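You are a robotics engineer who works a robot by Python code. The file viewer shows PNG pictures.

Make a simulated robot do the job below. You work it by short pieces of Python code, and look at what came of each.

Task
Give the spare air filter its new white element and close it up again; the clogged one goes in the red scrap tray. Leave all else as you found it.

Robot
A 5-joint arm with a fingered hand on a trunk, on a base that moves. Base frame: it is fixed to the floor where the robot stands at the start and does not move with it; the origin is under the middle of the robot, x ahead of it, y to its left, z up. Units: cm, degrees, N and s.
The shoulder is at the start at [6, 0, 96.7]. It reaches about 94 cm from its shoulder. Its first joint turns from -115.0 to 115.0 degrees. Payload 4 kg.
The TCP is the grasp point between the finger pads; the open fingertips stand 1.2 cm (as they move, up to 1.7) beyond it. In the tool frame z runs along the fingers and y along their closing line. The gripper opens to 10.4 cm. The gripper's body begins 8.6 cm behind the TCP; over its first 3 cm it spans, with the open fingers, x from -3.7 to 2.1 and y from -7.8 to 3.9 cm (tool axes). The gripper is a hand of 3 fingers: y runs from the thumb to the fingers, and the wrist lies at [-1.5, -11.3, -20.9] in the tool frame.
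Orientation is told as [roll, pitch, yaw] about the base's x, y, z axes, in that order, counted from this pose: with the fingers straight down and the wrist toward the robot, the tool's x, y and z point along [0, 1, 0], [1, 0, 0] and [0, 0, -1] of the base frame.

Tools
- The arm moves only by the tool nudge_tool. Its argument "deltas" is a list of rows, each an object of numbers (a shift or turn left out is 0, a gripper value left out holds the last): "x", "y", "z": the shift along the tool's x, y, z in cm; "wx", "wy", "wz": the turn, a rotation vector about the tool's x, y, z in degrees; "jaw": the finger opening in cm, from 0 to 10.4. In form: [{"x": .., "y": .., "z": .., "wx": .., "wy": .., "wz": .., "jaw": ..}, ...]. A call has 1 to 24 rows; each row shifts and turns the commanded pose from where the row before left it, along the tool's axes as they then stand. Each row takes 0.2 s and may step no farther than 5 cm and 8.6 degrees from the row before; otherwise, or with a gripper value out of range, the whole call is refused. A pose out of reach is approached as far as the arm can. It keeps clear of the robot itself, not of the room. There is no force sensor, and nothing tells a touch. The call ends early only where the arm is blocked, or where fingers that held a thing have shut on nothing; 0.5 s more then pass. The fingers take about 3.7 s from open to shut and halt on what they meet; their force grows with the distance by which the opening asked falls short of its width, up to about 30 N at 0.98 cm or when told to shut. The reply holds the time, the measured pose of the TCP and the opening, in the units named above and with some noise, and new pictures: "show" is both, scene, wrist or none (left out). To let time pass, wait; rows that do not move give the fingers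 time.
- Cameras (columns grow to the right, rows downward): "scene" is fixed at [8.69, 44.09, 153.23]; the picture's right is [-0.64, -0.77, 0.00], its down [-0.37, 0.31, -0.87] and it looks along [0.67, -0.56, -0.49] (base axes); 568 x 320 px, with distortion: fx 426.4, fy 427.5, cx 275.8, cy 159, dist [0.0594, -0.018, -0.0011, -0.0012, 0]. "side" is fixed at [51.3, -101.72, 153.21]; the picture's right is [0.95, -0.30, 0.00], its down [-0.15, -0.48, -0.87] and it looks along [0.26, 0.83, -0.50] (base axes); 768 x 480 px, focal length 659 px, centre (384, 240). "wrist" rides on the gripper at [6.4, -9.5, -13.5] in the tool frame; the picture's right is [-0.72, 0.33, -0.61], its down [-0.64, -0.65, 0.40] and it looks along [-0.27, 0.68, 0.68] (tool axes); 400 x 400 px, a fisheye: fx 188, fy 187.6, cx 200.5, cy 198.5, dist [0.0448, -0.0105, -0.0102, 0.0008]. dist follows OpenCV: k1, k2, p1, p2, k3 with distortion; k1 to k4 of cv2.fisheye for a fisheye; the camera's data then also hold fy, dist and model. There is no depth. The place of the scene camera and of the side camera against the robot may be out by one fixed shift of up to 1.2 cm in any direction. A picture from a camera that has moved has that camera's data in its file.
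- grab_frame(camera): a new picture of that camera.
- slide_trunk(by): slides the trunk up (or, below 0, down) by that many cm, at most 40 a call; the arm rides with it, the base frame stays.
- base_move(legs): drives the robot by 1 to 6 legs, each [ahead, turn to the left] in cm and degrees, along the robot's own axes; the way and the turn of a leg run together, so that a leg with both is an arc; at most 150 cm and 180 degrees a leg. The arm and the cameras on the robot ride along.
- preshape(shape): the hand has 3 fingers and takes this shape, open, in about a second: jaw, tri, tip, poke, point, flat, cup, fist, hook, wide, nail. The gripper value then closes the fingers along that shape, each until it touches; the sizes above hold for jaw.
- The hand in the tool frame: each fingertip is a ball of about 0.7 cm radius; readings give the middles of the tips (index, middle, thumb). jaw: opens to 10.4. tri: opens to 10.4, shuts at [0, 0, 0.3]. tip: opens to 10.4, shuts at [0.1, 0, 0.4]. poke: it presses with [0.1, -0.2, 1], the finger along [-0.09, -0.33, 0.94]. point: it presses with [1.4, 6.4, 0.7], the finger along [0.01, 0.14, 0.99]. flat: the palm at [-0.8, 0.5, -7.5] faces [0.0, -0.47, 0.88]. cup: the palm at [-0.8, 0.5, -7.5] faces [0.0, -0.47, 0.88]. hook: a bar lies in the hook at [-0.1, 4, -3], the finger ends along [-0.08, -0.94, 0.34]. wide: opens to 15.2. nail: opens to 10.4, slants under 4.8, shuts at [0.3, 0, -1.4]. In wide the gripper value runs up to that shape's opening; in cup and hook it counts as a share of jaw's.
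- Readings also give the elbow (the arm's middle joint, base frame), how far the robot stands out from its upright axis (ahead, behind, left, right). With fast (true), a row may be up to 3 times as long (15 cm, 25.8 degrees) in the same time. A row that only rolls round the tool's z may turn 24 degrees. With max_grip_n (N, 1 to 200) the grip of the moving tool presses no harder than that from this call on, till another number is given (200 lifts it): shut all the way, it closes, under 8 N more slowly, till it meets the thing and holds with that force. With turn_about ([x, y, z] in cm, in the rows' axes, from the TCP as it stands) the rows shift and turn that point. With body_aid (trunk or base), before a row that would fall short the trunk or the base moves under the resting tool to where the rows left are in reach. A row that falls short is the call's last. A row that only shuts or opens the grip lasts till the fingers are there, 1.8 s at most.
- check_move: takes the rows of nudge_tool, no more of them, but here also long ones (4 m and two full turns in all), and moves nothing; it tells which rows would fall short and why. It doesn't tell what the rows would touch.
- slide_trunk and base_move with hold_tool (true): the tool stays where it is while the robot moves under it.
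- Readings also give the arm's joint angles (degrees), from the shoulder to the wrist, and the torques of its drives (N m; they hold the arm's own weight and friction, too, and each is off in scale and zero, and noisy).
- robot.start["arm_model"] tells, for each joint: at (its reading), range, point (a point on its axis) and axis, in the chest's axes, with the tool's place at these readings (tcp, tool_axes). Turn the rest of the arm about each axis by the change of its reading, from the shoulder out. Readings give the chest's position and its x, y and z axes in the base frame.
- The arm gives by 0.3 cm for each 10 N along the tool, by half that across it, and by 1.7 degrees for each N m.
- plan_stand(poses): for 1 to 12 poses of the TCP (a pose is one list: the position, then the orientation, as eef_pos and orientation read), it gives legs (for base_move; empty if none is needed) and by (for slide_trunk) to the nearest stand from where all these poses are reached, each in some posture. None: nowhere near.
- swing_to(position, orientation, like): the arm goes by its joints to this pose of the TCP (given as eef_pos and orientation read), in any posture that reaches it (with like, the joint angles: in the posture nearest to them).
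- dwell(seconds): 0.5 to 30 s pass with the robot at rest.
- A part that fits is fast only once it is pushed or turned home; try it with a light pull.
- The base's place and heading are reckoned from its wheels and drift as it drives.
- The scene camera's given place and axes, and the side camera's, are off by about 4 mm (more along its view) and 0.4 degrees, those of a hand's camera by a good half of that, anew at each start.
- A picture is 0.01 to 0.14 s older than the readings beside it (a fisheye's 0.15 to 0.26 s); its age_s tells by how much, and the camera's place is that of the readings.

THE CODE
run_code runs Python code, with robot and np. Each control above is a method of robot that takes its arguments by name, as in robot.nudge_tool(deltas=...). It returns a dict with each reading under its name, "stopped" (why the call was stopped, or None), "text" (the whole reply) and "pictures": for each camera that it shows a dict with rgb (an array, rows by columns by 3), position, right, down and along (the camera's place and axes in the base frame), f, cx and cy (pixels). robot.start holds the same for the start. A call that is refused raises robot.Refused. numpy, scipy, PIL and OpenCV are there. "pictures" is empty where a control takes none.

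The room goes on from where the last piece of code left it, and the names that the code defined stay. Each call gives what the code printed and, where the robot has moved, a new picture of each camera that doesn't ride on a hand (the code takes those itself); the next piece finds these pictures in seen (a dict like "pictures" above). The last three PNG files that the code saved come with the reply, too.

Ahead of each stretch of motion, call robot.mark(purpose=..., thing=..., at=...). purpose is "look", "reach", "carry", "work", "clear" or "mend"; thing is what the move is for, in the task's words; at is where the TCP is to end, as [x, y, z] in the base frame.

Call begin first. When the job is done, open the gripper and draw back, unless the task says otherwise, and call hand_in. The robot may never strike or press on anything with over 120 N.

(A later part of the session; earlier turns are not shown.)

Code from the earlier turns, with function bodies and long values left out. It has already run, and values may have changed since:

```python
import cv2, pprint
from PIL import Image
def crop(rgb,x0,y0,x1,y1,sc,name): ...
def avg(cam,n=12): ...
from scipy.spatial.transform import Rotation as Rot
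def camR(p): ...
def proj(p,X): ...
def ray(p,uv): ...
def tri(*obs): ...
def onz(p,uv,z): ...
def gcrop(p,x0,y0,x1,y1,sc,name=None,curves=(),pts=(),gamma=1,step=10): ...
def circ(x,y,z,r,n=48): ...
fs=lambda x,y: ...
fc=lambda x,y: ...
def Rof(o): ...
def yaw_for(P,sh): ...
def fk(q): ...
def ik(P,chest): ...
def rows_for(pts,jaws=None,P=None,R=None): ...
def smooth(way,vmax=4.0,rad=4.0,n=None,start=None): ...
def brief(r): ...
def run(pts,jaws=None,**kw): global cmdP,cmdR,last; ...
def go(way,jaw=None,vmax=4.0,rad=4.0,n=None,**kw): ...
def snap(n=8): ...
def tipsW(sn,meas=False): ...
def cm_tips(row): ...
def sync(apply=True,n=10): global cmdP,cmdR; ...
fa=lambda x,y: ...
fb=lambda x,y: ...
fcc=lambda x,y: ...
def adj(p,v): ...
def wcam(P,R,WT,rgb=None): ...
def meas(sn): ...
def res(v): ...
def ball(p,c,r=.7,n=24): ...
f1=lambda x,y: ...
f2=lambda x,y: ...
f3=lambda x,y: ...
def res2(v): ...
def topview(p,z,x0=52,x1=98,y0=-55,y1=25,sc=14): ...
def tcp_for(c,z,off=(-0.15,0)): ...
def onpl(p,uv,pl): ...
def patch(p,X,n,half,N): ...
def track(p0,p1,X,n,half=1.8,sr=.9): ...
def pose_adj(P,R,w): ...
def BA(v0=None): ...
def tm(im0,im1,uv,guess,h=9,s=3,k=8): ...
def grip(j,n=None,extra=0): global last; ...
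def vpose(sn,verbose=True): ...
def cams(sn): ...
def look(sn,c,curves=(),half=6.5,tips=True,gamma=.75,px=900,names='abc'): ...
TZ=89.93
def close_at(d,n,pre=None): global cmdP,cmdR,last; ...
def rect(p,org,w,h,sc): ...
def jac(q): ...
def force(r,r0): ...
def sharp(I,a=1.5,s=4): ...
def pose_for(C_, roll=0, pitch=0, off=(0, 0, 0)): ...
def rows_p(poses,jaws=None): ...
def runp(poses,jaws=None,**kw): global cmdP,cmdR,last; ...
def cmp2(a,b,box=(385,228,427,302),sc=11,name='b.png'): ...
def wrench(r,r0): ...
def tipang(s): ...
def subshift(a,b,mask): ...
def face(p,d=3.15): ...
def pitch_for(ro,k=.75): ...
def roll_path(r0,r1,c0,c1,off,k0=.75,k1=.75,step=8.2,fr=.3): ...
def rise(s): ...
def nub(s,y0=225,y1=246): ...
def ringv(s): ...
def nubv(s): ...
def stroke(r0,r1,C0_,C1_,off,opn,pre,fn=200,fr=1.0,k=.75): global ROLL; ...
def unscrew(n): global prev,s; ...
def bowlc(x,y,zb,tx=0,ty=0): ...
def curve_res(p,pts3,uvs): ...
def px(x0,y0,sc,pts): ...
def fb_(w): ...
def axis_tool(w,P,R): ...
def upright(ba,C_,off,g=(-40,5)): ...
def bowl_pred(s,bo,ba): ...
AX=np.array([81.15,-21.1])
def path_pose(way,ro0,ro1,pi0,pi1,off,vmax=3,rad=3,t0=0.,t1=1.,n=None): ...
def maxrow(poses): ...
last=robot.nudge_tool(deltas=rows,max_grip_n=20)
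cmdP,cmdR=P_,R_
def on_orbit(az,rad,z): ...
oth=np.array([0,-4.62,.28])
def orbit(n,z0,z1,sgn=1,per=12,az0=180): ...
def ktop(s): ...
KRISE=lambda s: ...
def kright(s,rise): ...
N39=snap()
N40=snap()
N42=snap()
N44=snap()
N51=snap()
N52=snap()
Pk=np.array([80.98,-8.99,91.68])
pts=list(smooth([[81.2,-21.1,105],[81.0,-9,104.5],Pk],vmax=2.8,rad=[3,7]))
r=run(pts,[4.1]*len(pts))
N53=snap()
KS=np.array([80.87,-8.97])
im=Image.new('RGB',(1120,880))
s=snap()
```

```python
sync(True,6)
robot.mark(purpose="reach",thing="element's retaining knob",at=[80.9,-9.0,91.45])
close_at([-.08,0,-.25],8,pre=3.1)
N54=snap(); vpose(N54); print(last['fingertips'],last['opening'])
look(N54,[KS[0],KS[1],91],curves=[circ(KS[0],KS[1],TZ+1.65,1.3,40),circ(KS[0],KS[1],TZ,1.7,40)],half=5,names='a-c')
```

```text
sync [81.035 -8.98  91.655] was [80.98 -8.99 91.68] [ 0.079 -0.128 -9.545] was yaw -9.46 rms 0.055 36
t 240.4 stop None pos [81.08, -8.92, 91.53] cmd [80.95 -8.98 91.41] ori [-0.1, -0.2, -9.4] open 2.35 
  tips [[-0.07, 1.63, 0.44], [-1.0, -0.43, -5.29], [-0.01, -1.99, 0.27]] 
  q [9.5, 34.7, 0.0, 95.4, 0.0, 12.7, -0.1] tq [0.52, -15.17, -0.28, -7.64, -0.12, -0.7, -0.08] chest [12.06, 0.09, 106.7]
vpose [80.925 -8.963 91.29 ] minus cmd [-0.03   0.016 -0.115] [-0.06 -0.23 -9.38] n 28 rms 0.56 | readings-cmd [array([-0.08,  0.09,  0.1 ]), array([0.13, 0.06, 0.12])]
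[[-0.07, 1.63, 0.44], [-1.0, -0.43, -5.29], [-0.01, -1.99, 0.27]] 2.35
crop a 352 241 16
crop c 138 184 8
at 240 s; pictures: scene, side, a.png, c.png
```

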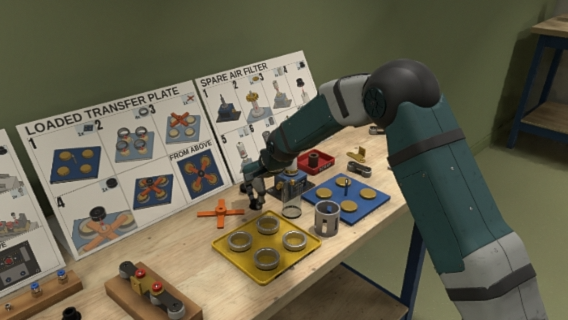

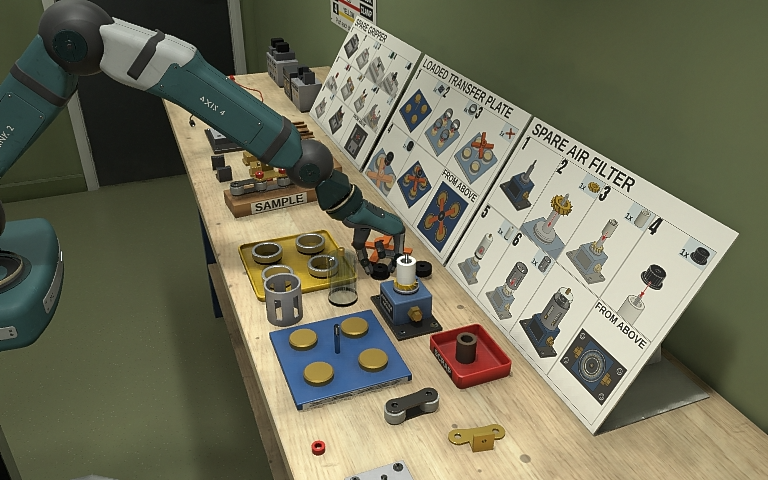

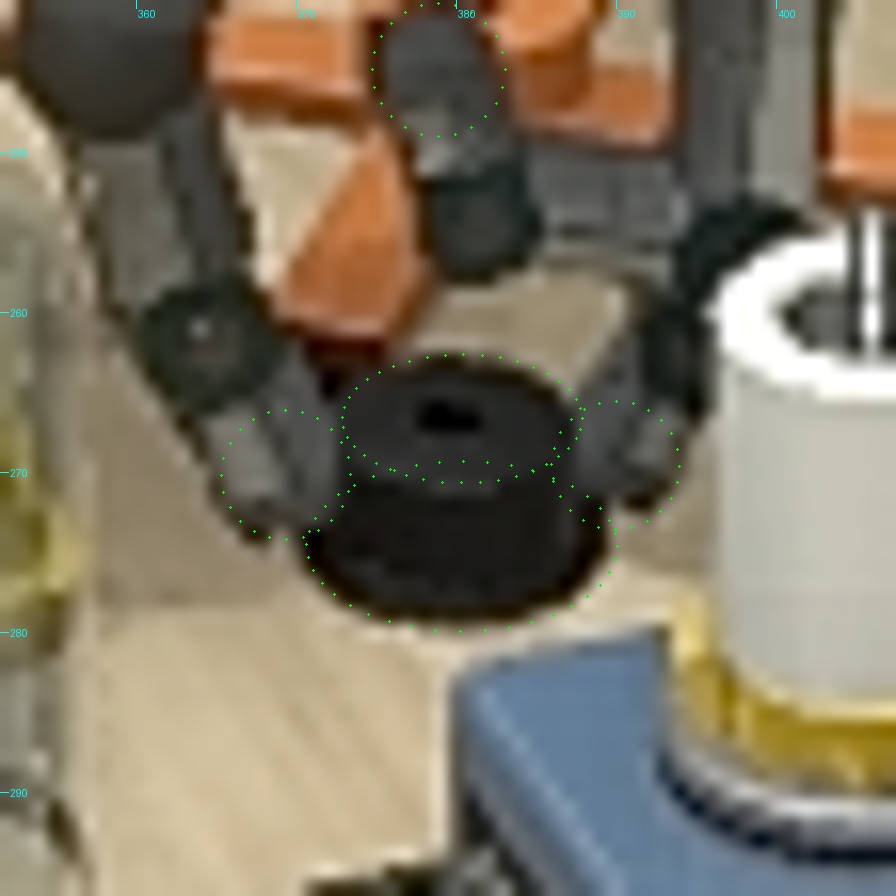

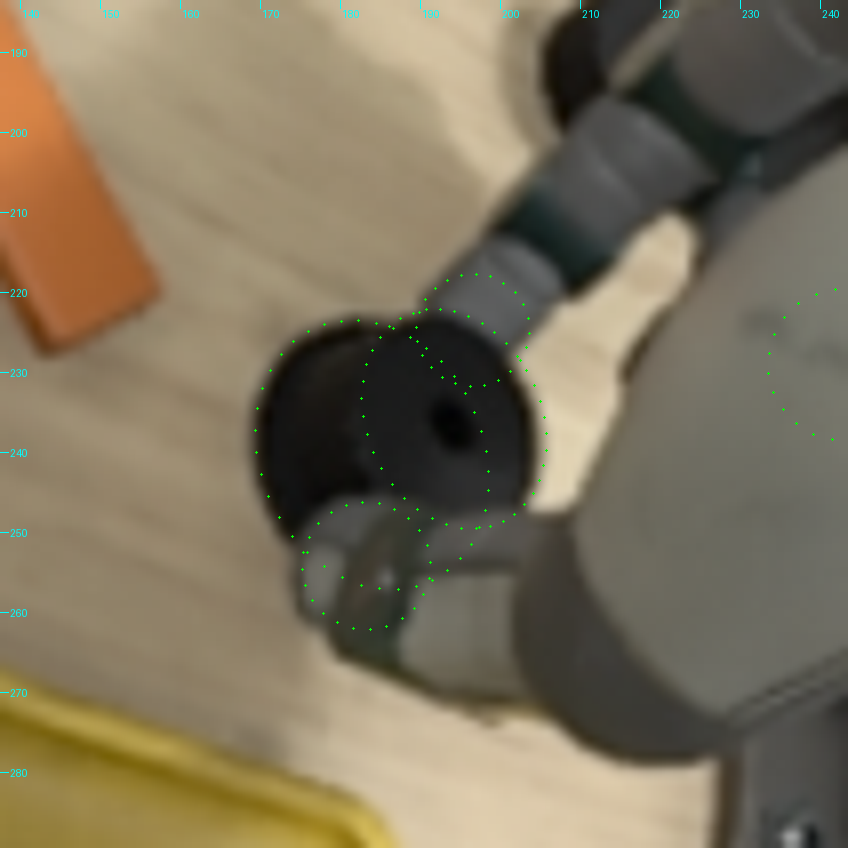

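```python
robot.mark(purpose="carry",thing="element's retaining knob",at=[81.24,-21.13,101.85])
go([[cmdP[0],cmdP[1],105.3],[81.24,-21.13,105.3],[81.24,-21.13,103.4]],vmax=2.6,rad=[6,2.5])
robot.dwell(seconds=.5) if False else None
N55=snap(); N55=snap(); vpose(N55); print(last['fingertips'],last['opening'])
kc=N55['vP']+N55['vR']@(N54['vR'].T@(np.array([80.83,-8.97,TZ])-N54['vP'])); print('knob bottom centre',kc)
look(N55,[AX[0],AX[1],101.5],curves=[circ(kc[0],kc[1],kc[2]+1.65,1.3,40),circ(kc[0],kc[1],kc[2],1.7,40),np.array([[AX[0],AX[1],z] for z in np.arange(99,104,.25)])],half=4.5,tips=False)
```

```text
t 243.2 stop None pos [81.24, -21.05, 103.47] cmd [ 81.24 -21.13 103.4 ] ori [0.0, 0.1, -19.6] open 2.34 
  tips [[-0.07, 1.63, 0.44], [-0.82, -0.28, -5.83], [-0.01, -1.99, 0.27]] 
  q [19.8, 31.1, 0.0, 80.0, 0.0, 32.0, -0.2] tq [0.62, -15.08, -0.11, -7.99, -0.1, -0.78, -0.12] chest [12.05, 0.09, 106.71]
vpose [ 81.261 -20.949 103.517] minus cmd [0.021 0.181 0.117] [  0.07   0.17 -19.75] n 42 rms 0.49 | readings-cmd [array([0.05, 0.11, 0.08]), array([0.  , 0.08, 0.07])]
[[-0.07, 1.63, 0.44], [-0.82, -0.28, -5.83], [-0.01, -1.99, 0.27]] 2.34
knob bottom centre [ 81.15850078 -20.93271964 102.15721125]
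crop a 377 223 15
crop b 273 133 26
crop c 138 198 10
at 243 s; pictures: scene, side, a.png, b.png, c.png
```

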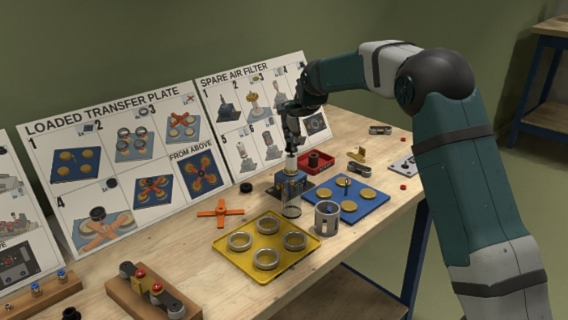

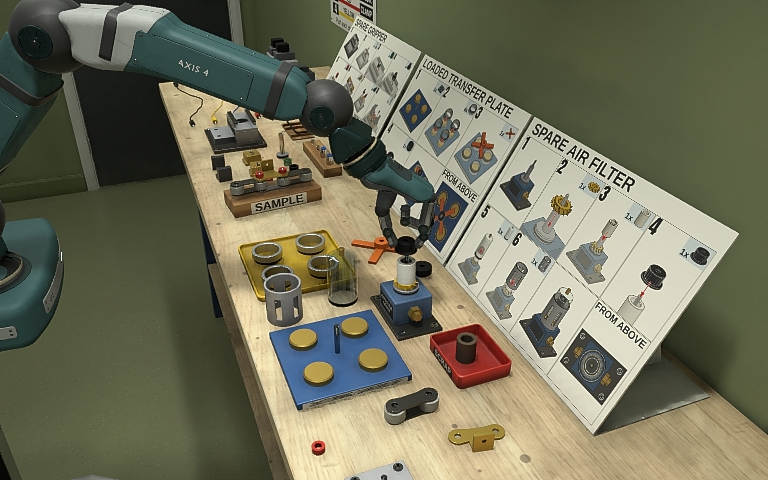

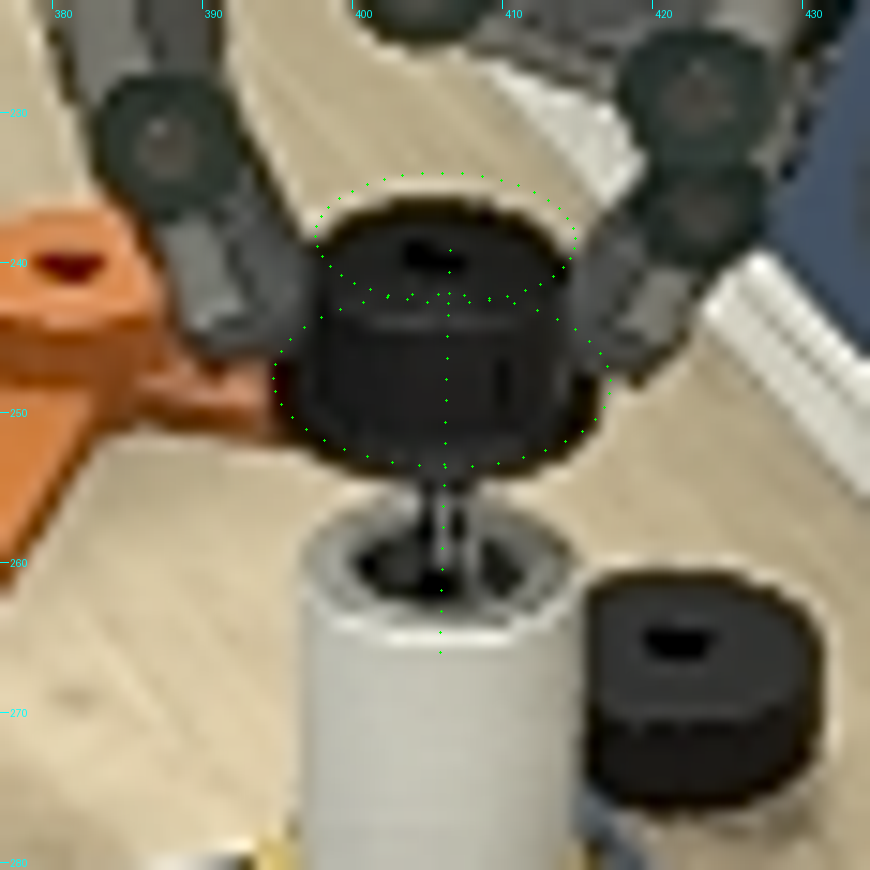

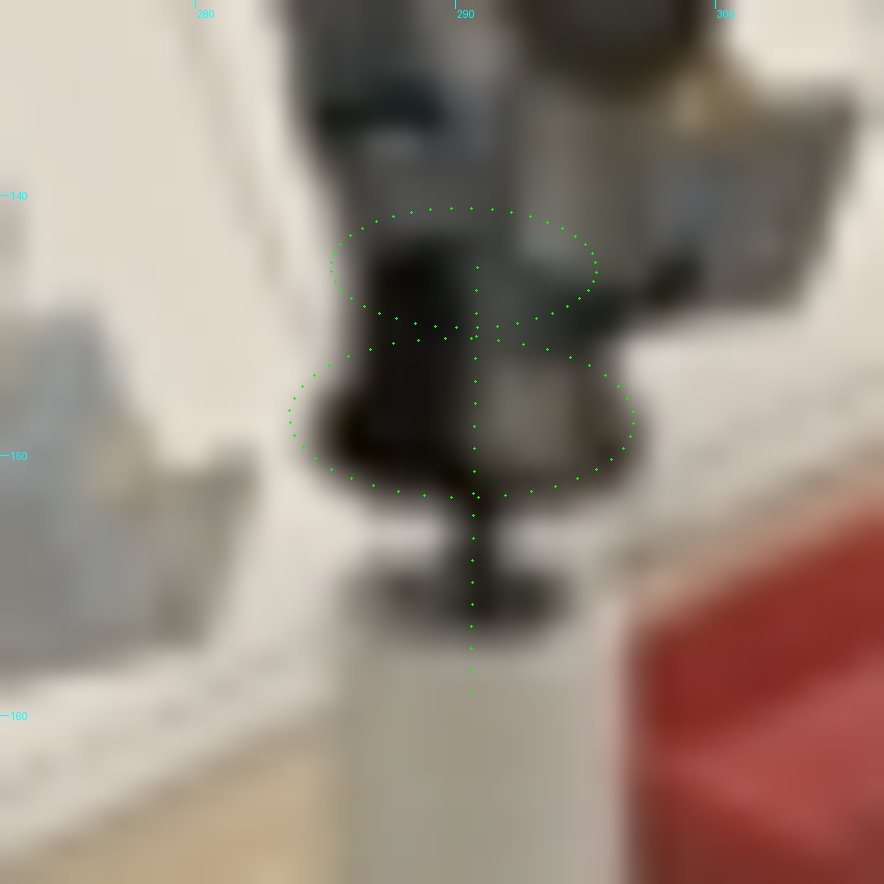

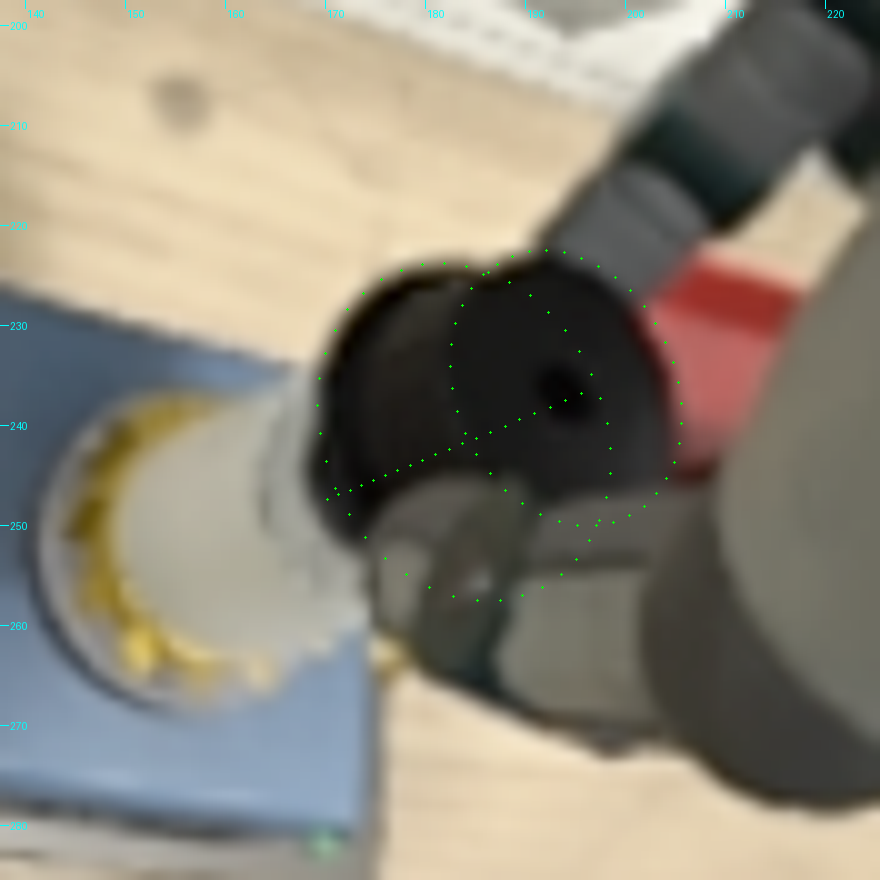

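```python
from PIL import Image
N55=snap(12); vpose(N55)
def tile(sns,key,box,sc,gamma=.7):
    x0,y0,x1,y1=box; out=[]
    for s in sns:
        I=s[key]['rgb'][y0:y1,x0:x1].astype(np.float32); I=(255*(np.clip(I,0,255)/255)**gamma)
        I=cv2.resize(I,None,fx=sc,fy=sc,interpolation=cv2.INTER_CUBIC).clip(0,255).astype(np.uint8).copy()
        for x in range((x0//5+1)*5,x1,5):
            for y in range((y0//5+1)*5,y1,5): cv2.circle(I,(int((x-x0+.5)*sc),int((y-y0+.5)*sc)),1,(0,255,255),-1)
        out.append(I)
    return np.hstack(out)
import cv2
Image.fromarray(tile([N39,N40,N55],'S',(388,226,424,272),14)).save('a.png')
Image.fromarray(tile([N39,N40,N55],'C',(278,134,304,166),19)).save('b.png')
Image.fromarray(tile([N39,N40,N55],'W',(140,210,212,272),7)).save('c.png')
print(N39['vP'],N40['vP'],N55['vP'])
for s in (N39,N40,N55): print(s['r']['eef_pos'],s['r']['fingertips'],s['r']['joint angles'])
```

```text
vpose [ 81.261 -20.95  103.517] minus cmd [0.021 0.18  0.117] [  0.07   0.17 -19.75] n 42 rms 0.49 | readings-cmd [array([0.05, 0.11, 0.08]), array([0.  , 0.08, 0.07])]
[ 81.21532317 -21.1285696  101.91860262] [ 81.11567544 -21.13714796 104.28565284] [ 81.26122249 -20.9496022  103.51665207]
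[81.37, -21.03, 102.12] [[0.1, 1.8, 0.38], [-0.9, -0.4, -5.12], [-0.03, -1.94, 0.27]] [19.9, 31.8, 0.0, 81.3, 0.0, 29.9, 0.0]
[81.21, -21.12, 104.86] [[-0.02, 1.8, 0.42], [-0.89, -0.27, -5.89], [0.08, -1.93, 0.33]] [19.9, 30.4, 0.0, 79.2, 0.0, 33.3, 0.0]
[81.24, -21.05, 103.47] [[-0.07, 1.63, 0.44], [-0.82, -0.28, -5.83], [-0.01, -1.99, 0.27]] [19.8, 31.1, 0.0, 80.0, 0.0, 32.0, -0.2]
at 243 s; pictures: a.png, b.png, c.png
```

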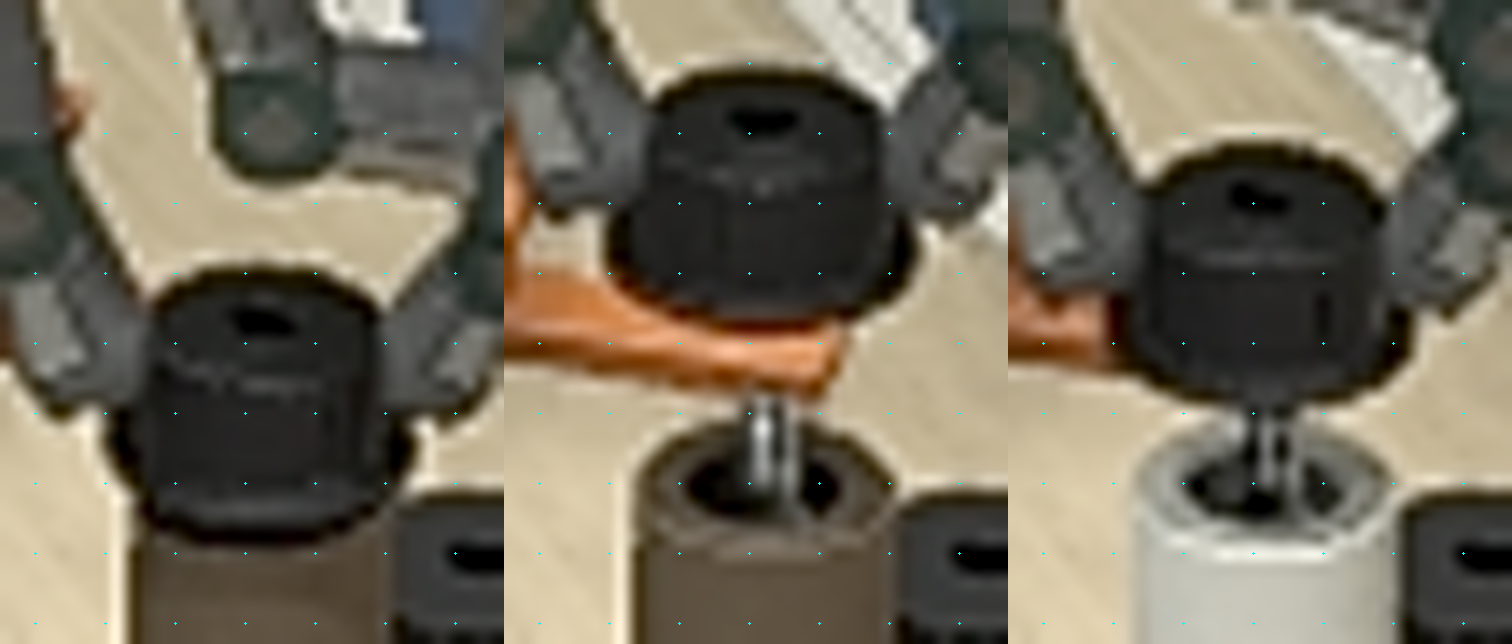

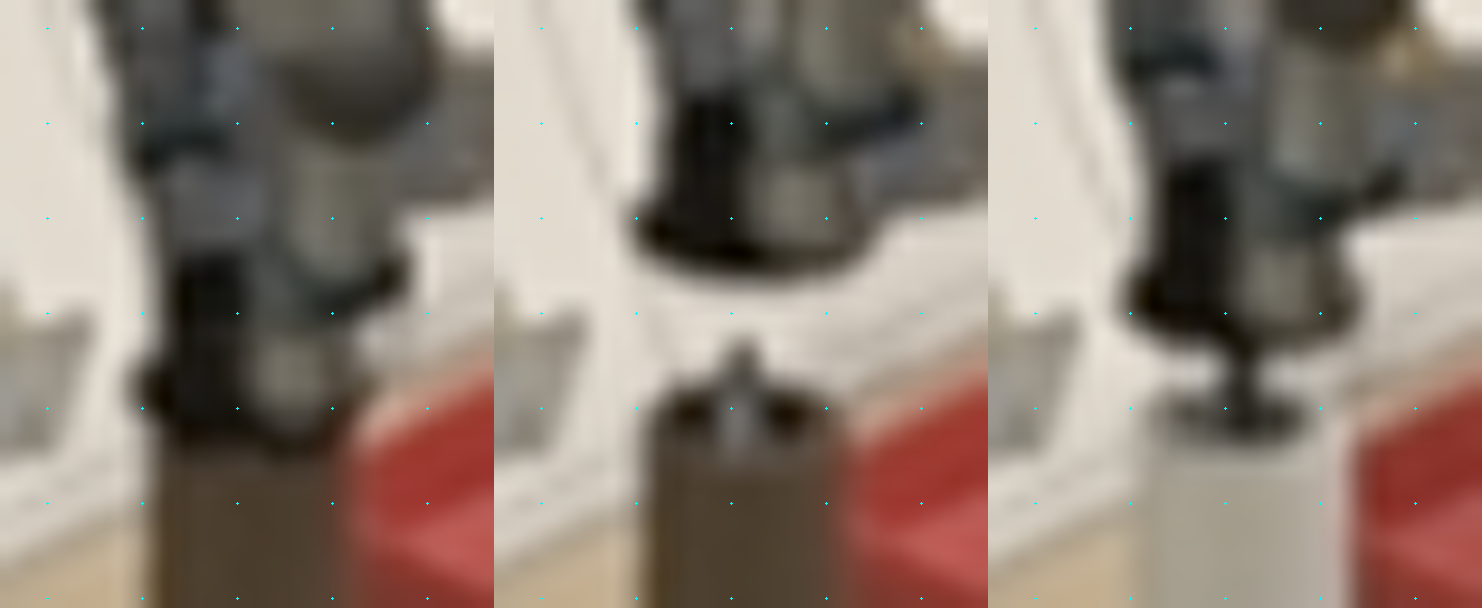

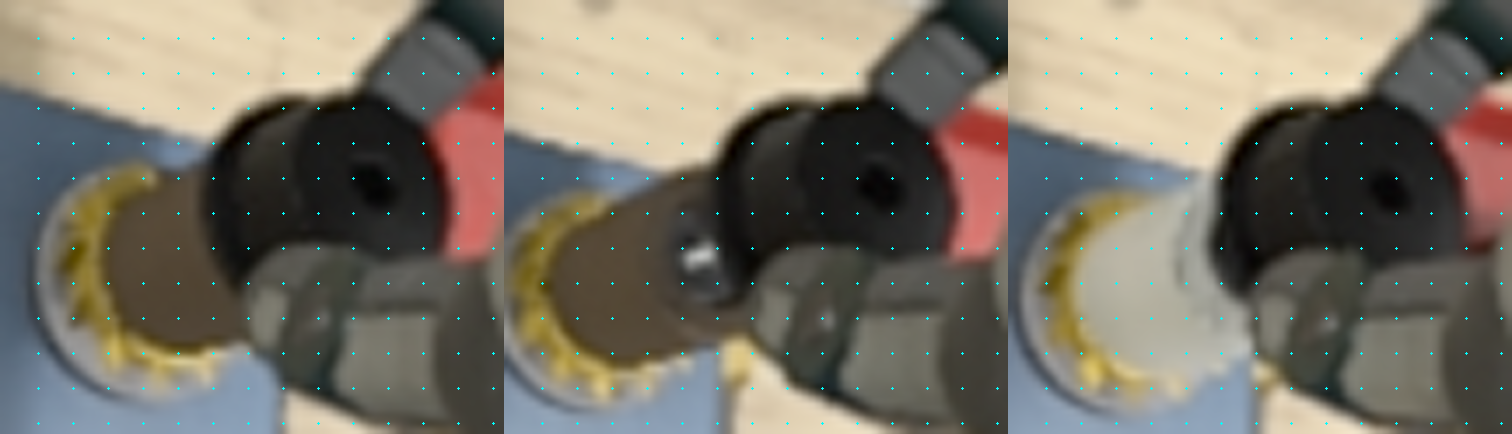

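```python
P=cmdP.copy()
run([P+[.04,-.05,-.15],P+[.06,-.08,-.4],P+[.06,-.08,-.7],P+[.06,-.08,-1.0],P+[.06,-.08,-1.3],P+[.06,-.08,-1.52],P+[.06,-.08,-1.62]])
N56=snap(); N56=snap(); vpose(N56); print('rise',KRISE(N56),kright(N56,KRISE(N56)),wrench(N56['r'],N55['r']))
Image.fromarray(tile([N39,N55,N56],'S',(388,226,424,272),14)).save('a.png')
Image.fromarray(tile([N39,N55,N56],'C',(278,134,304,166),19)).save('b.png')
Image.fromarray(tile([N39,N55,N56],'W',(140,210,212,272),7)).save('c.png')
```

```text
t 244.8 stop None pos [81.31, -21.11, 101.98] cmd [ 81.3  -21.21 101.78] ori [-0.1, 0.0, -19.6] open 2.3 
  tips [[-0.07, 1.63, 0.44], [-0.82, -0.28, -5.83], [0.07, -2.0, 0.32]] 
  q [19.9, 32.2, 0.0, 80.9, 0.0, 29.9, -0.3] tq [1.97, -13.69, -0.28, -6.73, -0.11, -0.24, -0.17] chest [12.04, 0.11, 106.71]
vpose [ 81.356 -21.187 101.717] minus cmd [ 0.056  0.023 -0.063] [ -0.17   0.04 -19.62] n 41 rms 0.49 | readings-cmd [array([ 0.1 ,  0.11, -0.01]), array([0.01, 0.1 , 0.2 ])]
rise 0.30265486725663354 413.92 [-2.01 -1.35 -1.9   0.01  0.01 -0.06]
at 245 s; pictures: scene, side, a.png, b.png, c.png
```

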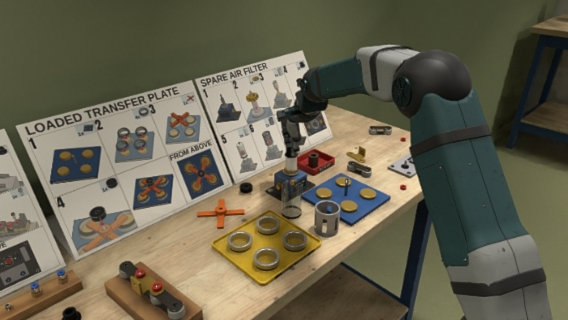

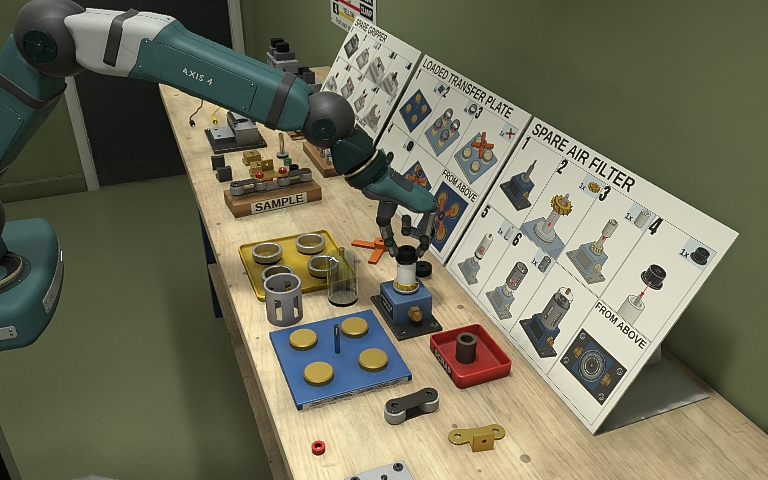

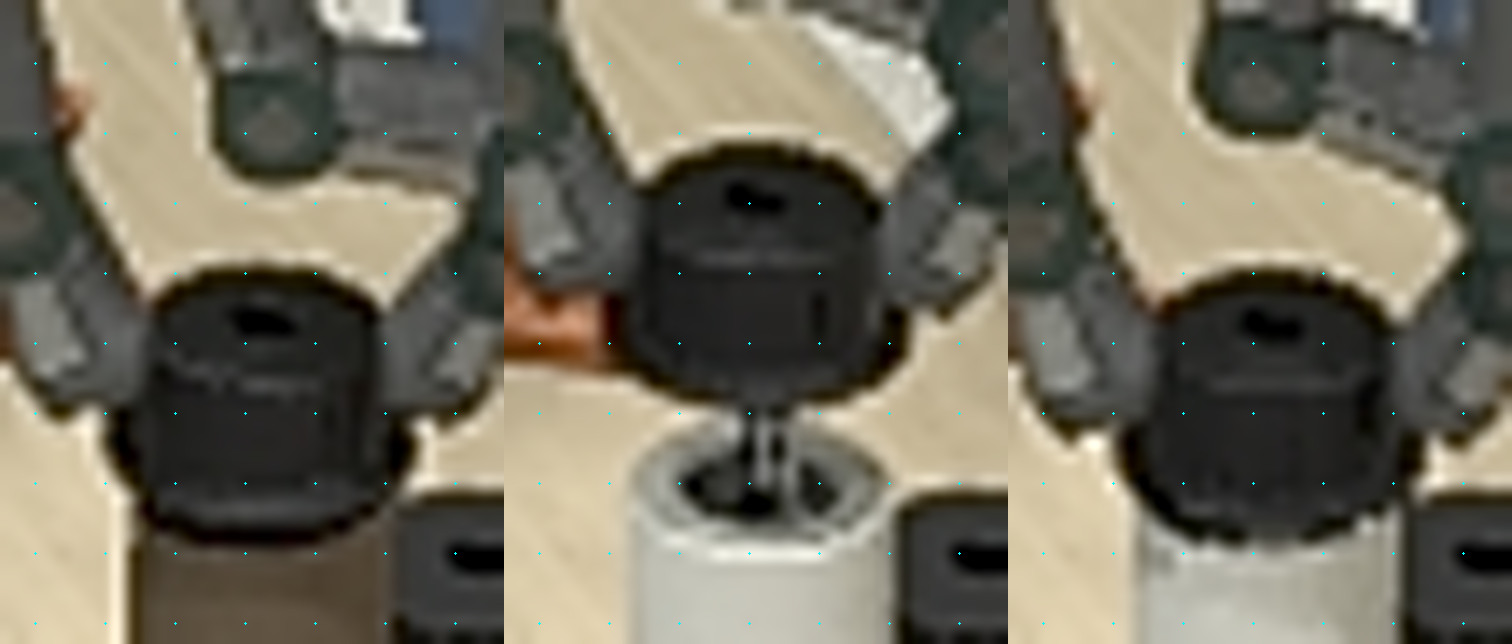

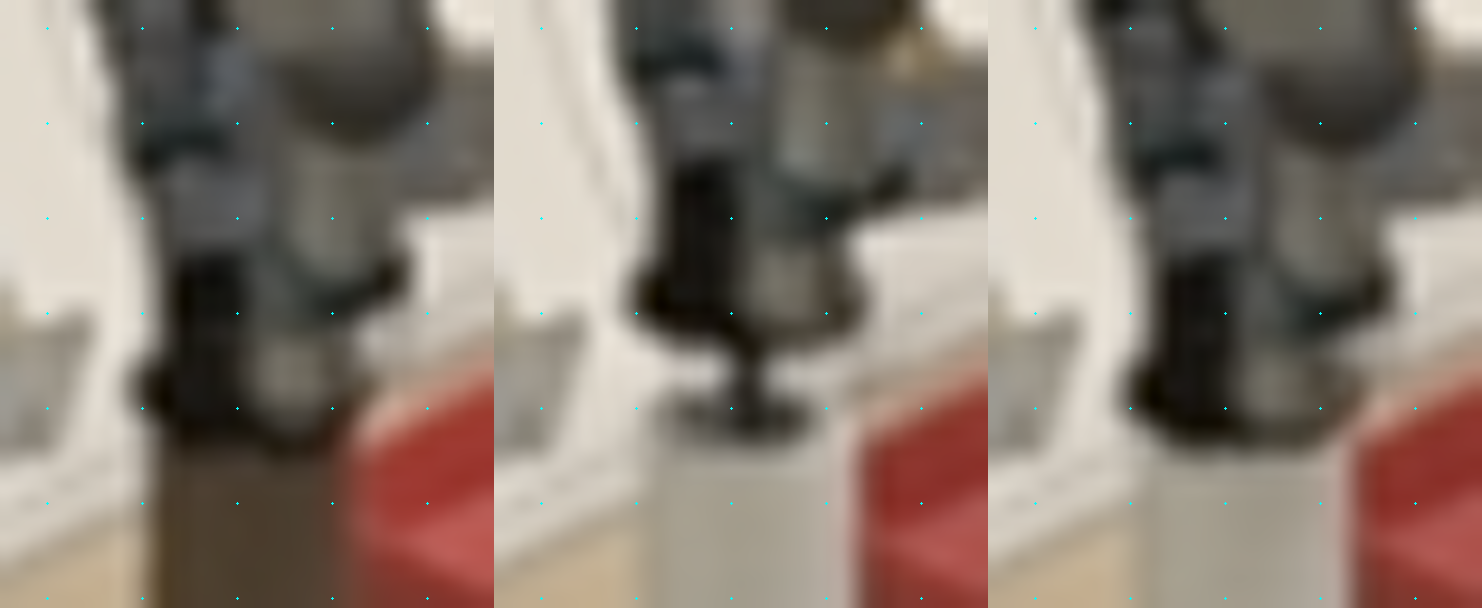

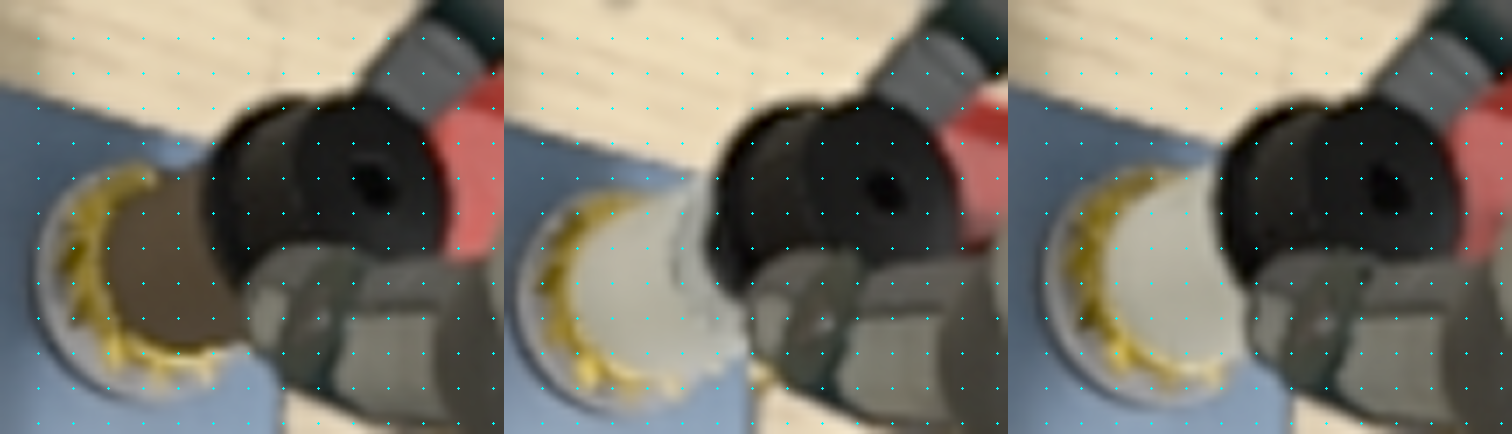

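```python
ok_=np.array([0,-.15,.36]); c0=cmdP+cmdR@ok_; print(c0)
ps=roll_path(0,56,c0,c0+[0,.03,-.12],ok_,1,1,fr=.3); print(maxrow(ps))
robot.mark(purpose="work",thing="element's retaining knob",at=[float(x) for x in ps[-1][0]])
runp(ps); ROLL=56
N57=snap(); N57=snap(); vpose(N57); print('rise',KRISE(N57),kright(N57,KRISE(N57)),wrench(N57['r'],N55['r']),tipang(N56),tipang(N57))
Image.fromarray(tile([N56,N57],'S',(380,220,430,272),14)).save('a.png')
Image.fromarray(tile([N56,N57],'C',(274,130,308,166),19)).save('b.png')
Image.fromarray(tile([N56,N57],'W',(140,210,222,282),9)).save('c.png')
```

```text
[ 81.15889438 -21.15911577 101.42      ]
(9, np.float64(0.06), np.float64(7.62))
t 247.1 stop None pos [81.07, -21.29, 101.77] cmd [ 81.01 -21.37 101.57] ori [41.6, 0.0, -63.4] open 2.29 
  tips [[-0.07, 1.63, 0.44], [-0.82, -0.28, -5.83], [0.03, -2.01, 0.29]] 
  q [22.0, 25.3, 0.0, 103.5, 0.0, -2.1, 55.8] tq [0.54, -11.9, -0.07, -6.91, -0.08, -0.43, -0.18] chest [12.04, 0.08, 106.7]
vpose [ 81.02  -21.332 101.481] minus cmd [ 0.009  0.039 -0.087] [ 41.3   -0.18 -63.13] n 32 rms 0.83 | readings-cmd [array([-0.02,  0.01,  0.27]), array([0.06, 0.08, 0.2 ])]
rise 2.09380530973451 410.92 [ 3.79 -1.15 -5.07  0.    0.   -0.  ] (array([ -22.2, -113.6,  158.6]), array([1.86, 0.82, 1.78]), array([101.28, 107.55, 101.4 ])) (array([ -62.8, -155. ,  116.7]), array([1.78, 4.71, 1.86]), array([101.11, 105.3 , 101.28]))
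at 247 s; pictures: scene, side, a.png, b.png, c.png
```

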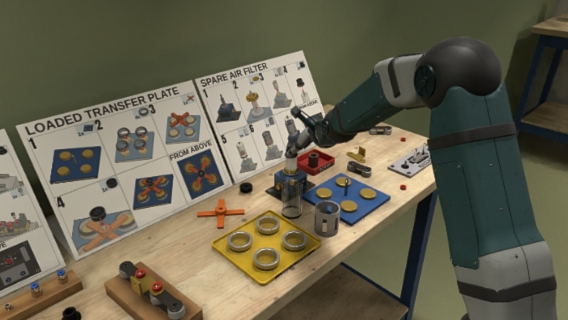

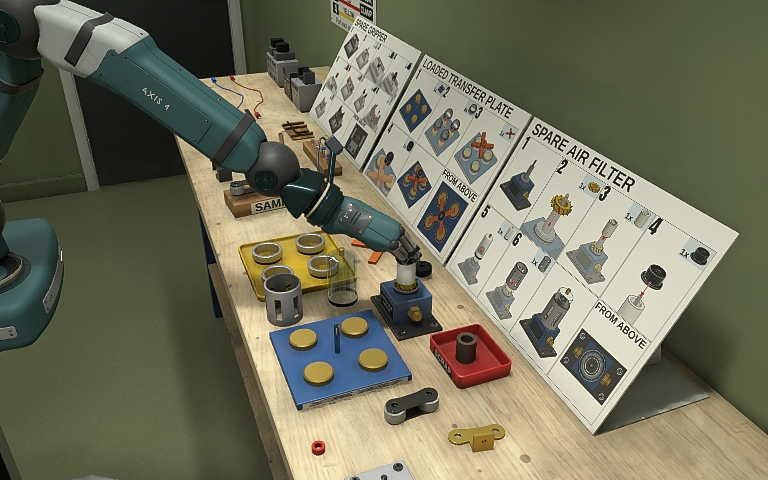

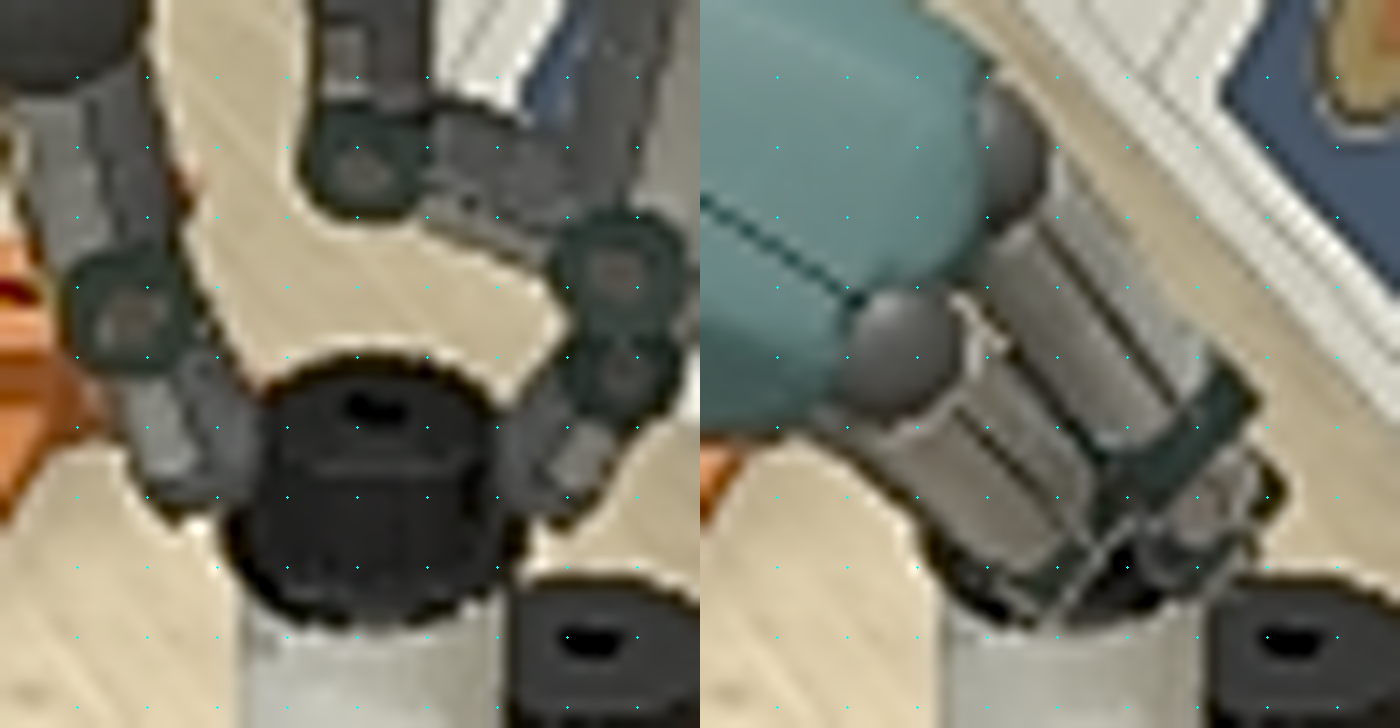

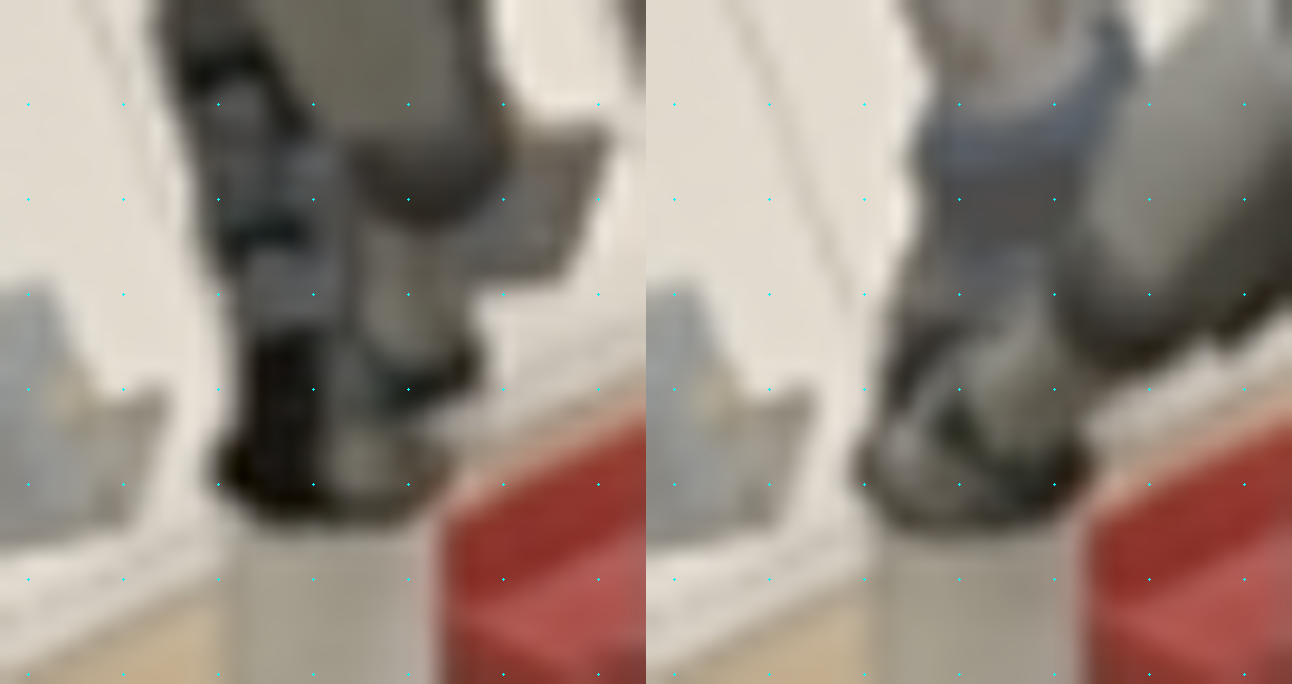

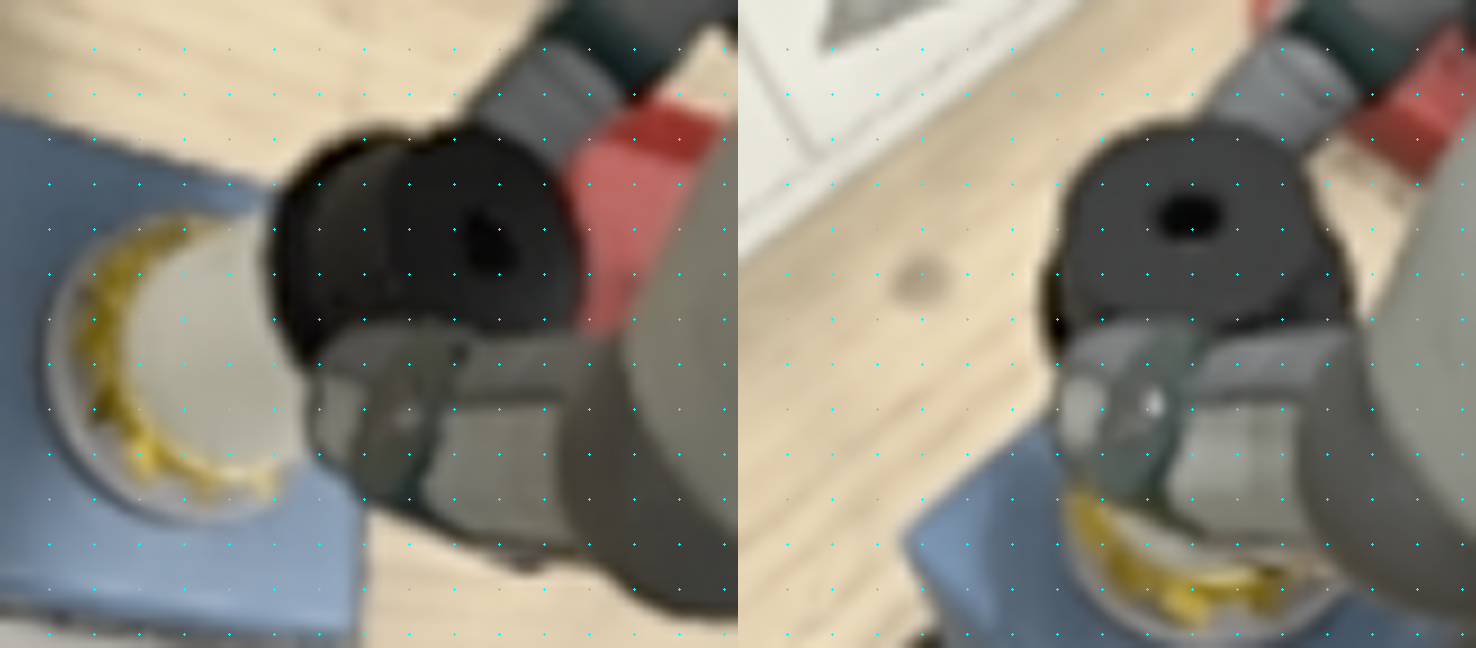

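```python
Pt,Rt=pose_for(on_orbit(160,2.7,101.34+.25),0,0,oth); c0=cmdP+cmdR@ok_; c1=Pt+Rt@ok_
ps=roll_path(56,0,c0,c0+[0,0,c1[2]-c0[2]],ok_,1,1,fr=.6); n=len(ps)
# shift outward only as the fingers open
w=np.clip((np.arange(1,n+1)-3)/(n-3),0,1); w=w*w*(3-2*w)
ps2=[]
for (P_,R_),wi,ro in zip(ps,w,np.linspace(56,0,n+1)[1:]):
    ps2.append(pose_for(P_+R_@ok_+wi*np.r_[(c1-c0)[:2],0],ro,pitch_for(ro,1),ok_))
print(maxrow(ps2),maxrow(ps))
def roll_list(r0,r1,k=1,step=8.2):
    u=np.linspace(r0,r1,121); Rs=[pose_for([81.2,-21.1,101.5],r,pitch_for(r,k))[1] for r in u]
    s=np.r_[0,np.cumsum([np.linalg.norm(Rot.from_matrix(a.T@b).as_rotvec(degrees=True)) for a,b in zip(Rs,Rs[1:])])]
    n=int(np.ceil(s[-1]/step))+1; v=np.ones(n); v[0]=v[-1]=.5
    return np.interp(np.cumsum(v)/v.sum()*s[-1],s,u)
rl=roll_list(56,0); n=len(rl); w=np.clip((np.arange(1,n+1)-3)/(n-3),0,1); w=w*w*(3-2*w); wz=np.clip(np.arange(1,n+1)/5,0,1)
ps2=[pose_for(c0+np.r_[wi*(c1-c0)[:2],z*(c1-c0)[2]],ro,pitch_for(ro,1),ok_) for ro,wi,z in zip(rl,w,wz)]
print(maxrow(ps2))
rows,P_,R_=rows_p(ps2,[7.3]*n)
last=robot.nudge_tool(deltas=[dict(jaw=3.5)]+rows); cmdP,cmdR=P_,R_; brief(last); ROLL=0
N58=snap(); N58=snap(); vpose(N58); print('rise',KRISE(N58),kright(N58,KRISE(N58)),tipang(N58))
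Image.fromarray(tile([N56,N58],'S',(380,220,430,272),14)).save('a.png')
```

```text
(9, np.float64(0.45), np.float64(7.46)) (9, np.float64(0.08), np.float64(7.62))
(9, np.float64(0.45), np.float64(7.63))
t 250.2 stop None pos [82.92, -21.62, 101.82] cmd [ 82.98 -21.74 101.87] ori [0.1, 0.3, -19.8] open 7.29 
  tips [[0.05, 4.38, 0.34], [-0.81, -0.36, -4.82], [-0.06, -4.47, 0.24]] 
  q [19.8, 35.2, 0.0, 76.1, 0.0, 32.0, 0.0] tq [0.67, -16.76, -0.06, -8.14, -0.14, -0.74, -0.02] chest [12.07, 0.08, 106.7]
vpose [ 82.853 -21.706 101.608] minus cmd [-0.128  0.033 -0.262] [  0.35   0.03 -20.26] n 35 rms 0.61 | readings-cmd [array([-0.07, -0.07,  0.05]), array([-0.06,  0.12, -0.05])]
rise 0.2991150442477872 415.04 (array([-19.3, -48.7, 161.3]), array([6.19, 1.68, 2.66]), array([101.24, 106.43, 101.39]))
at 250 s; pictures: scene, side, a.png
```

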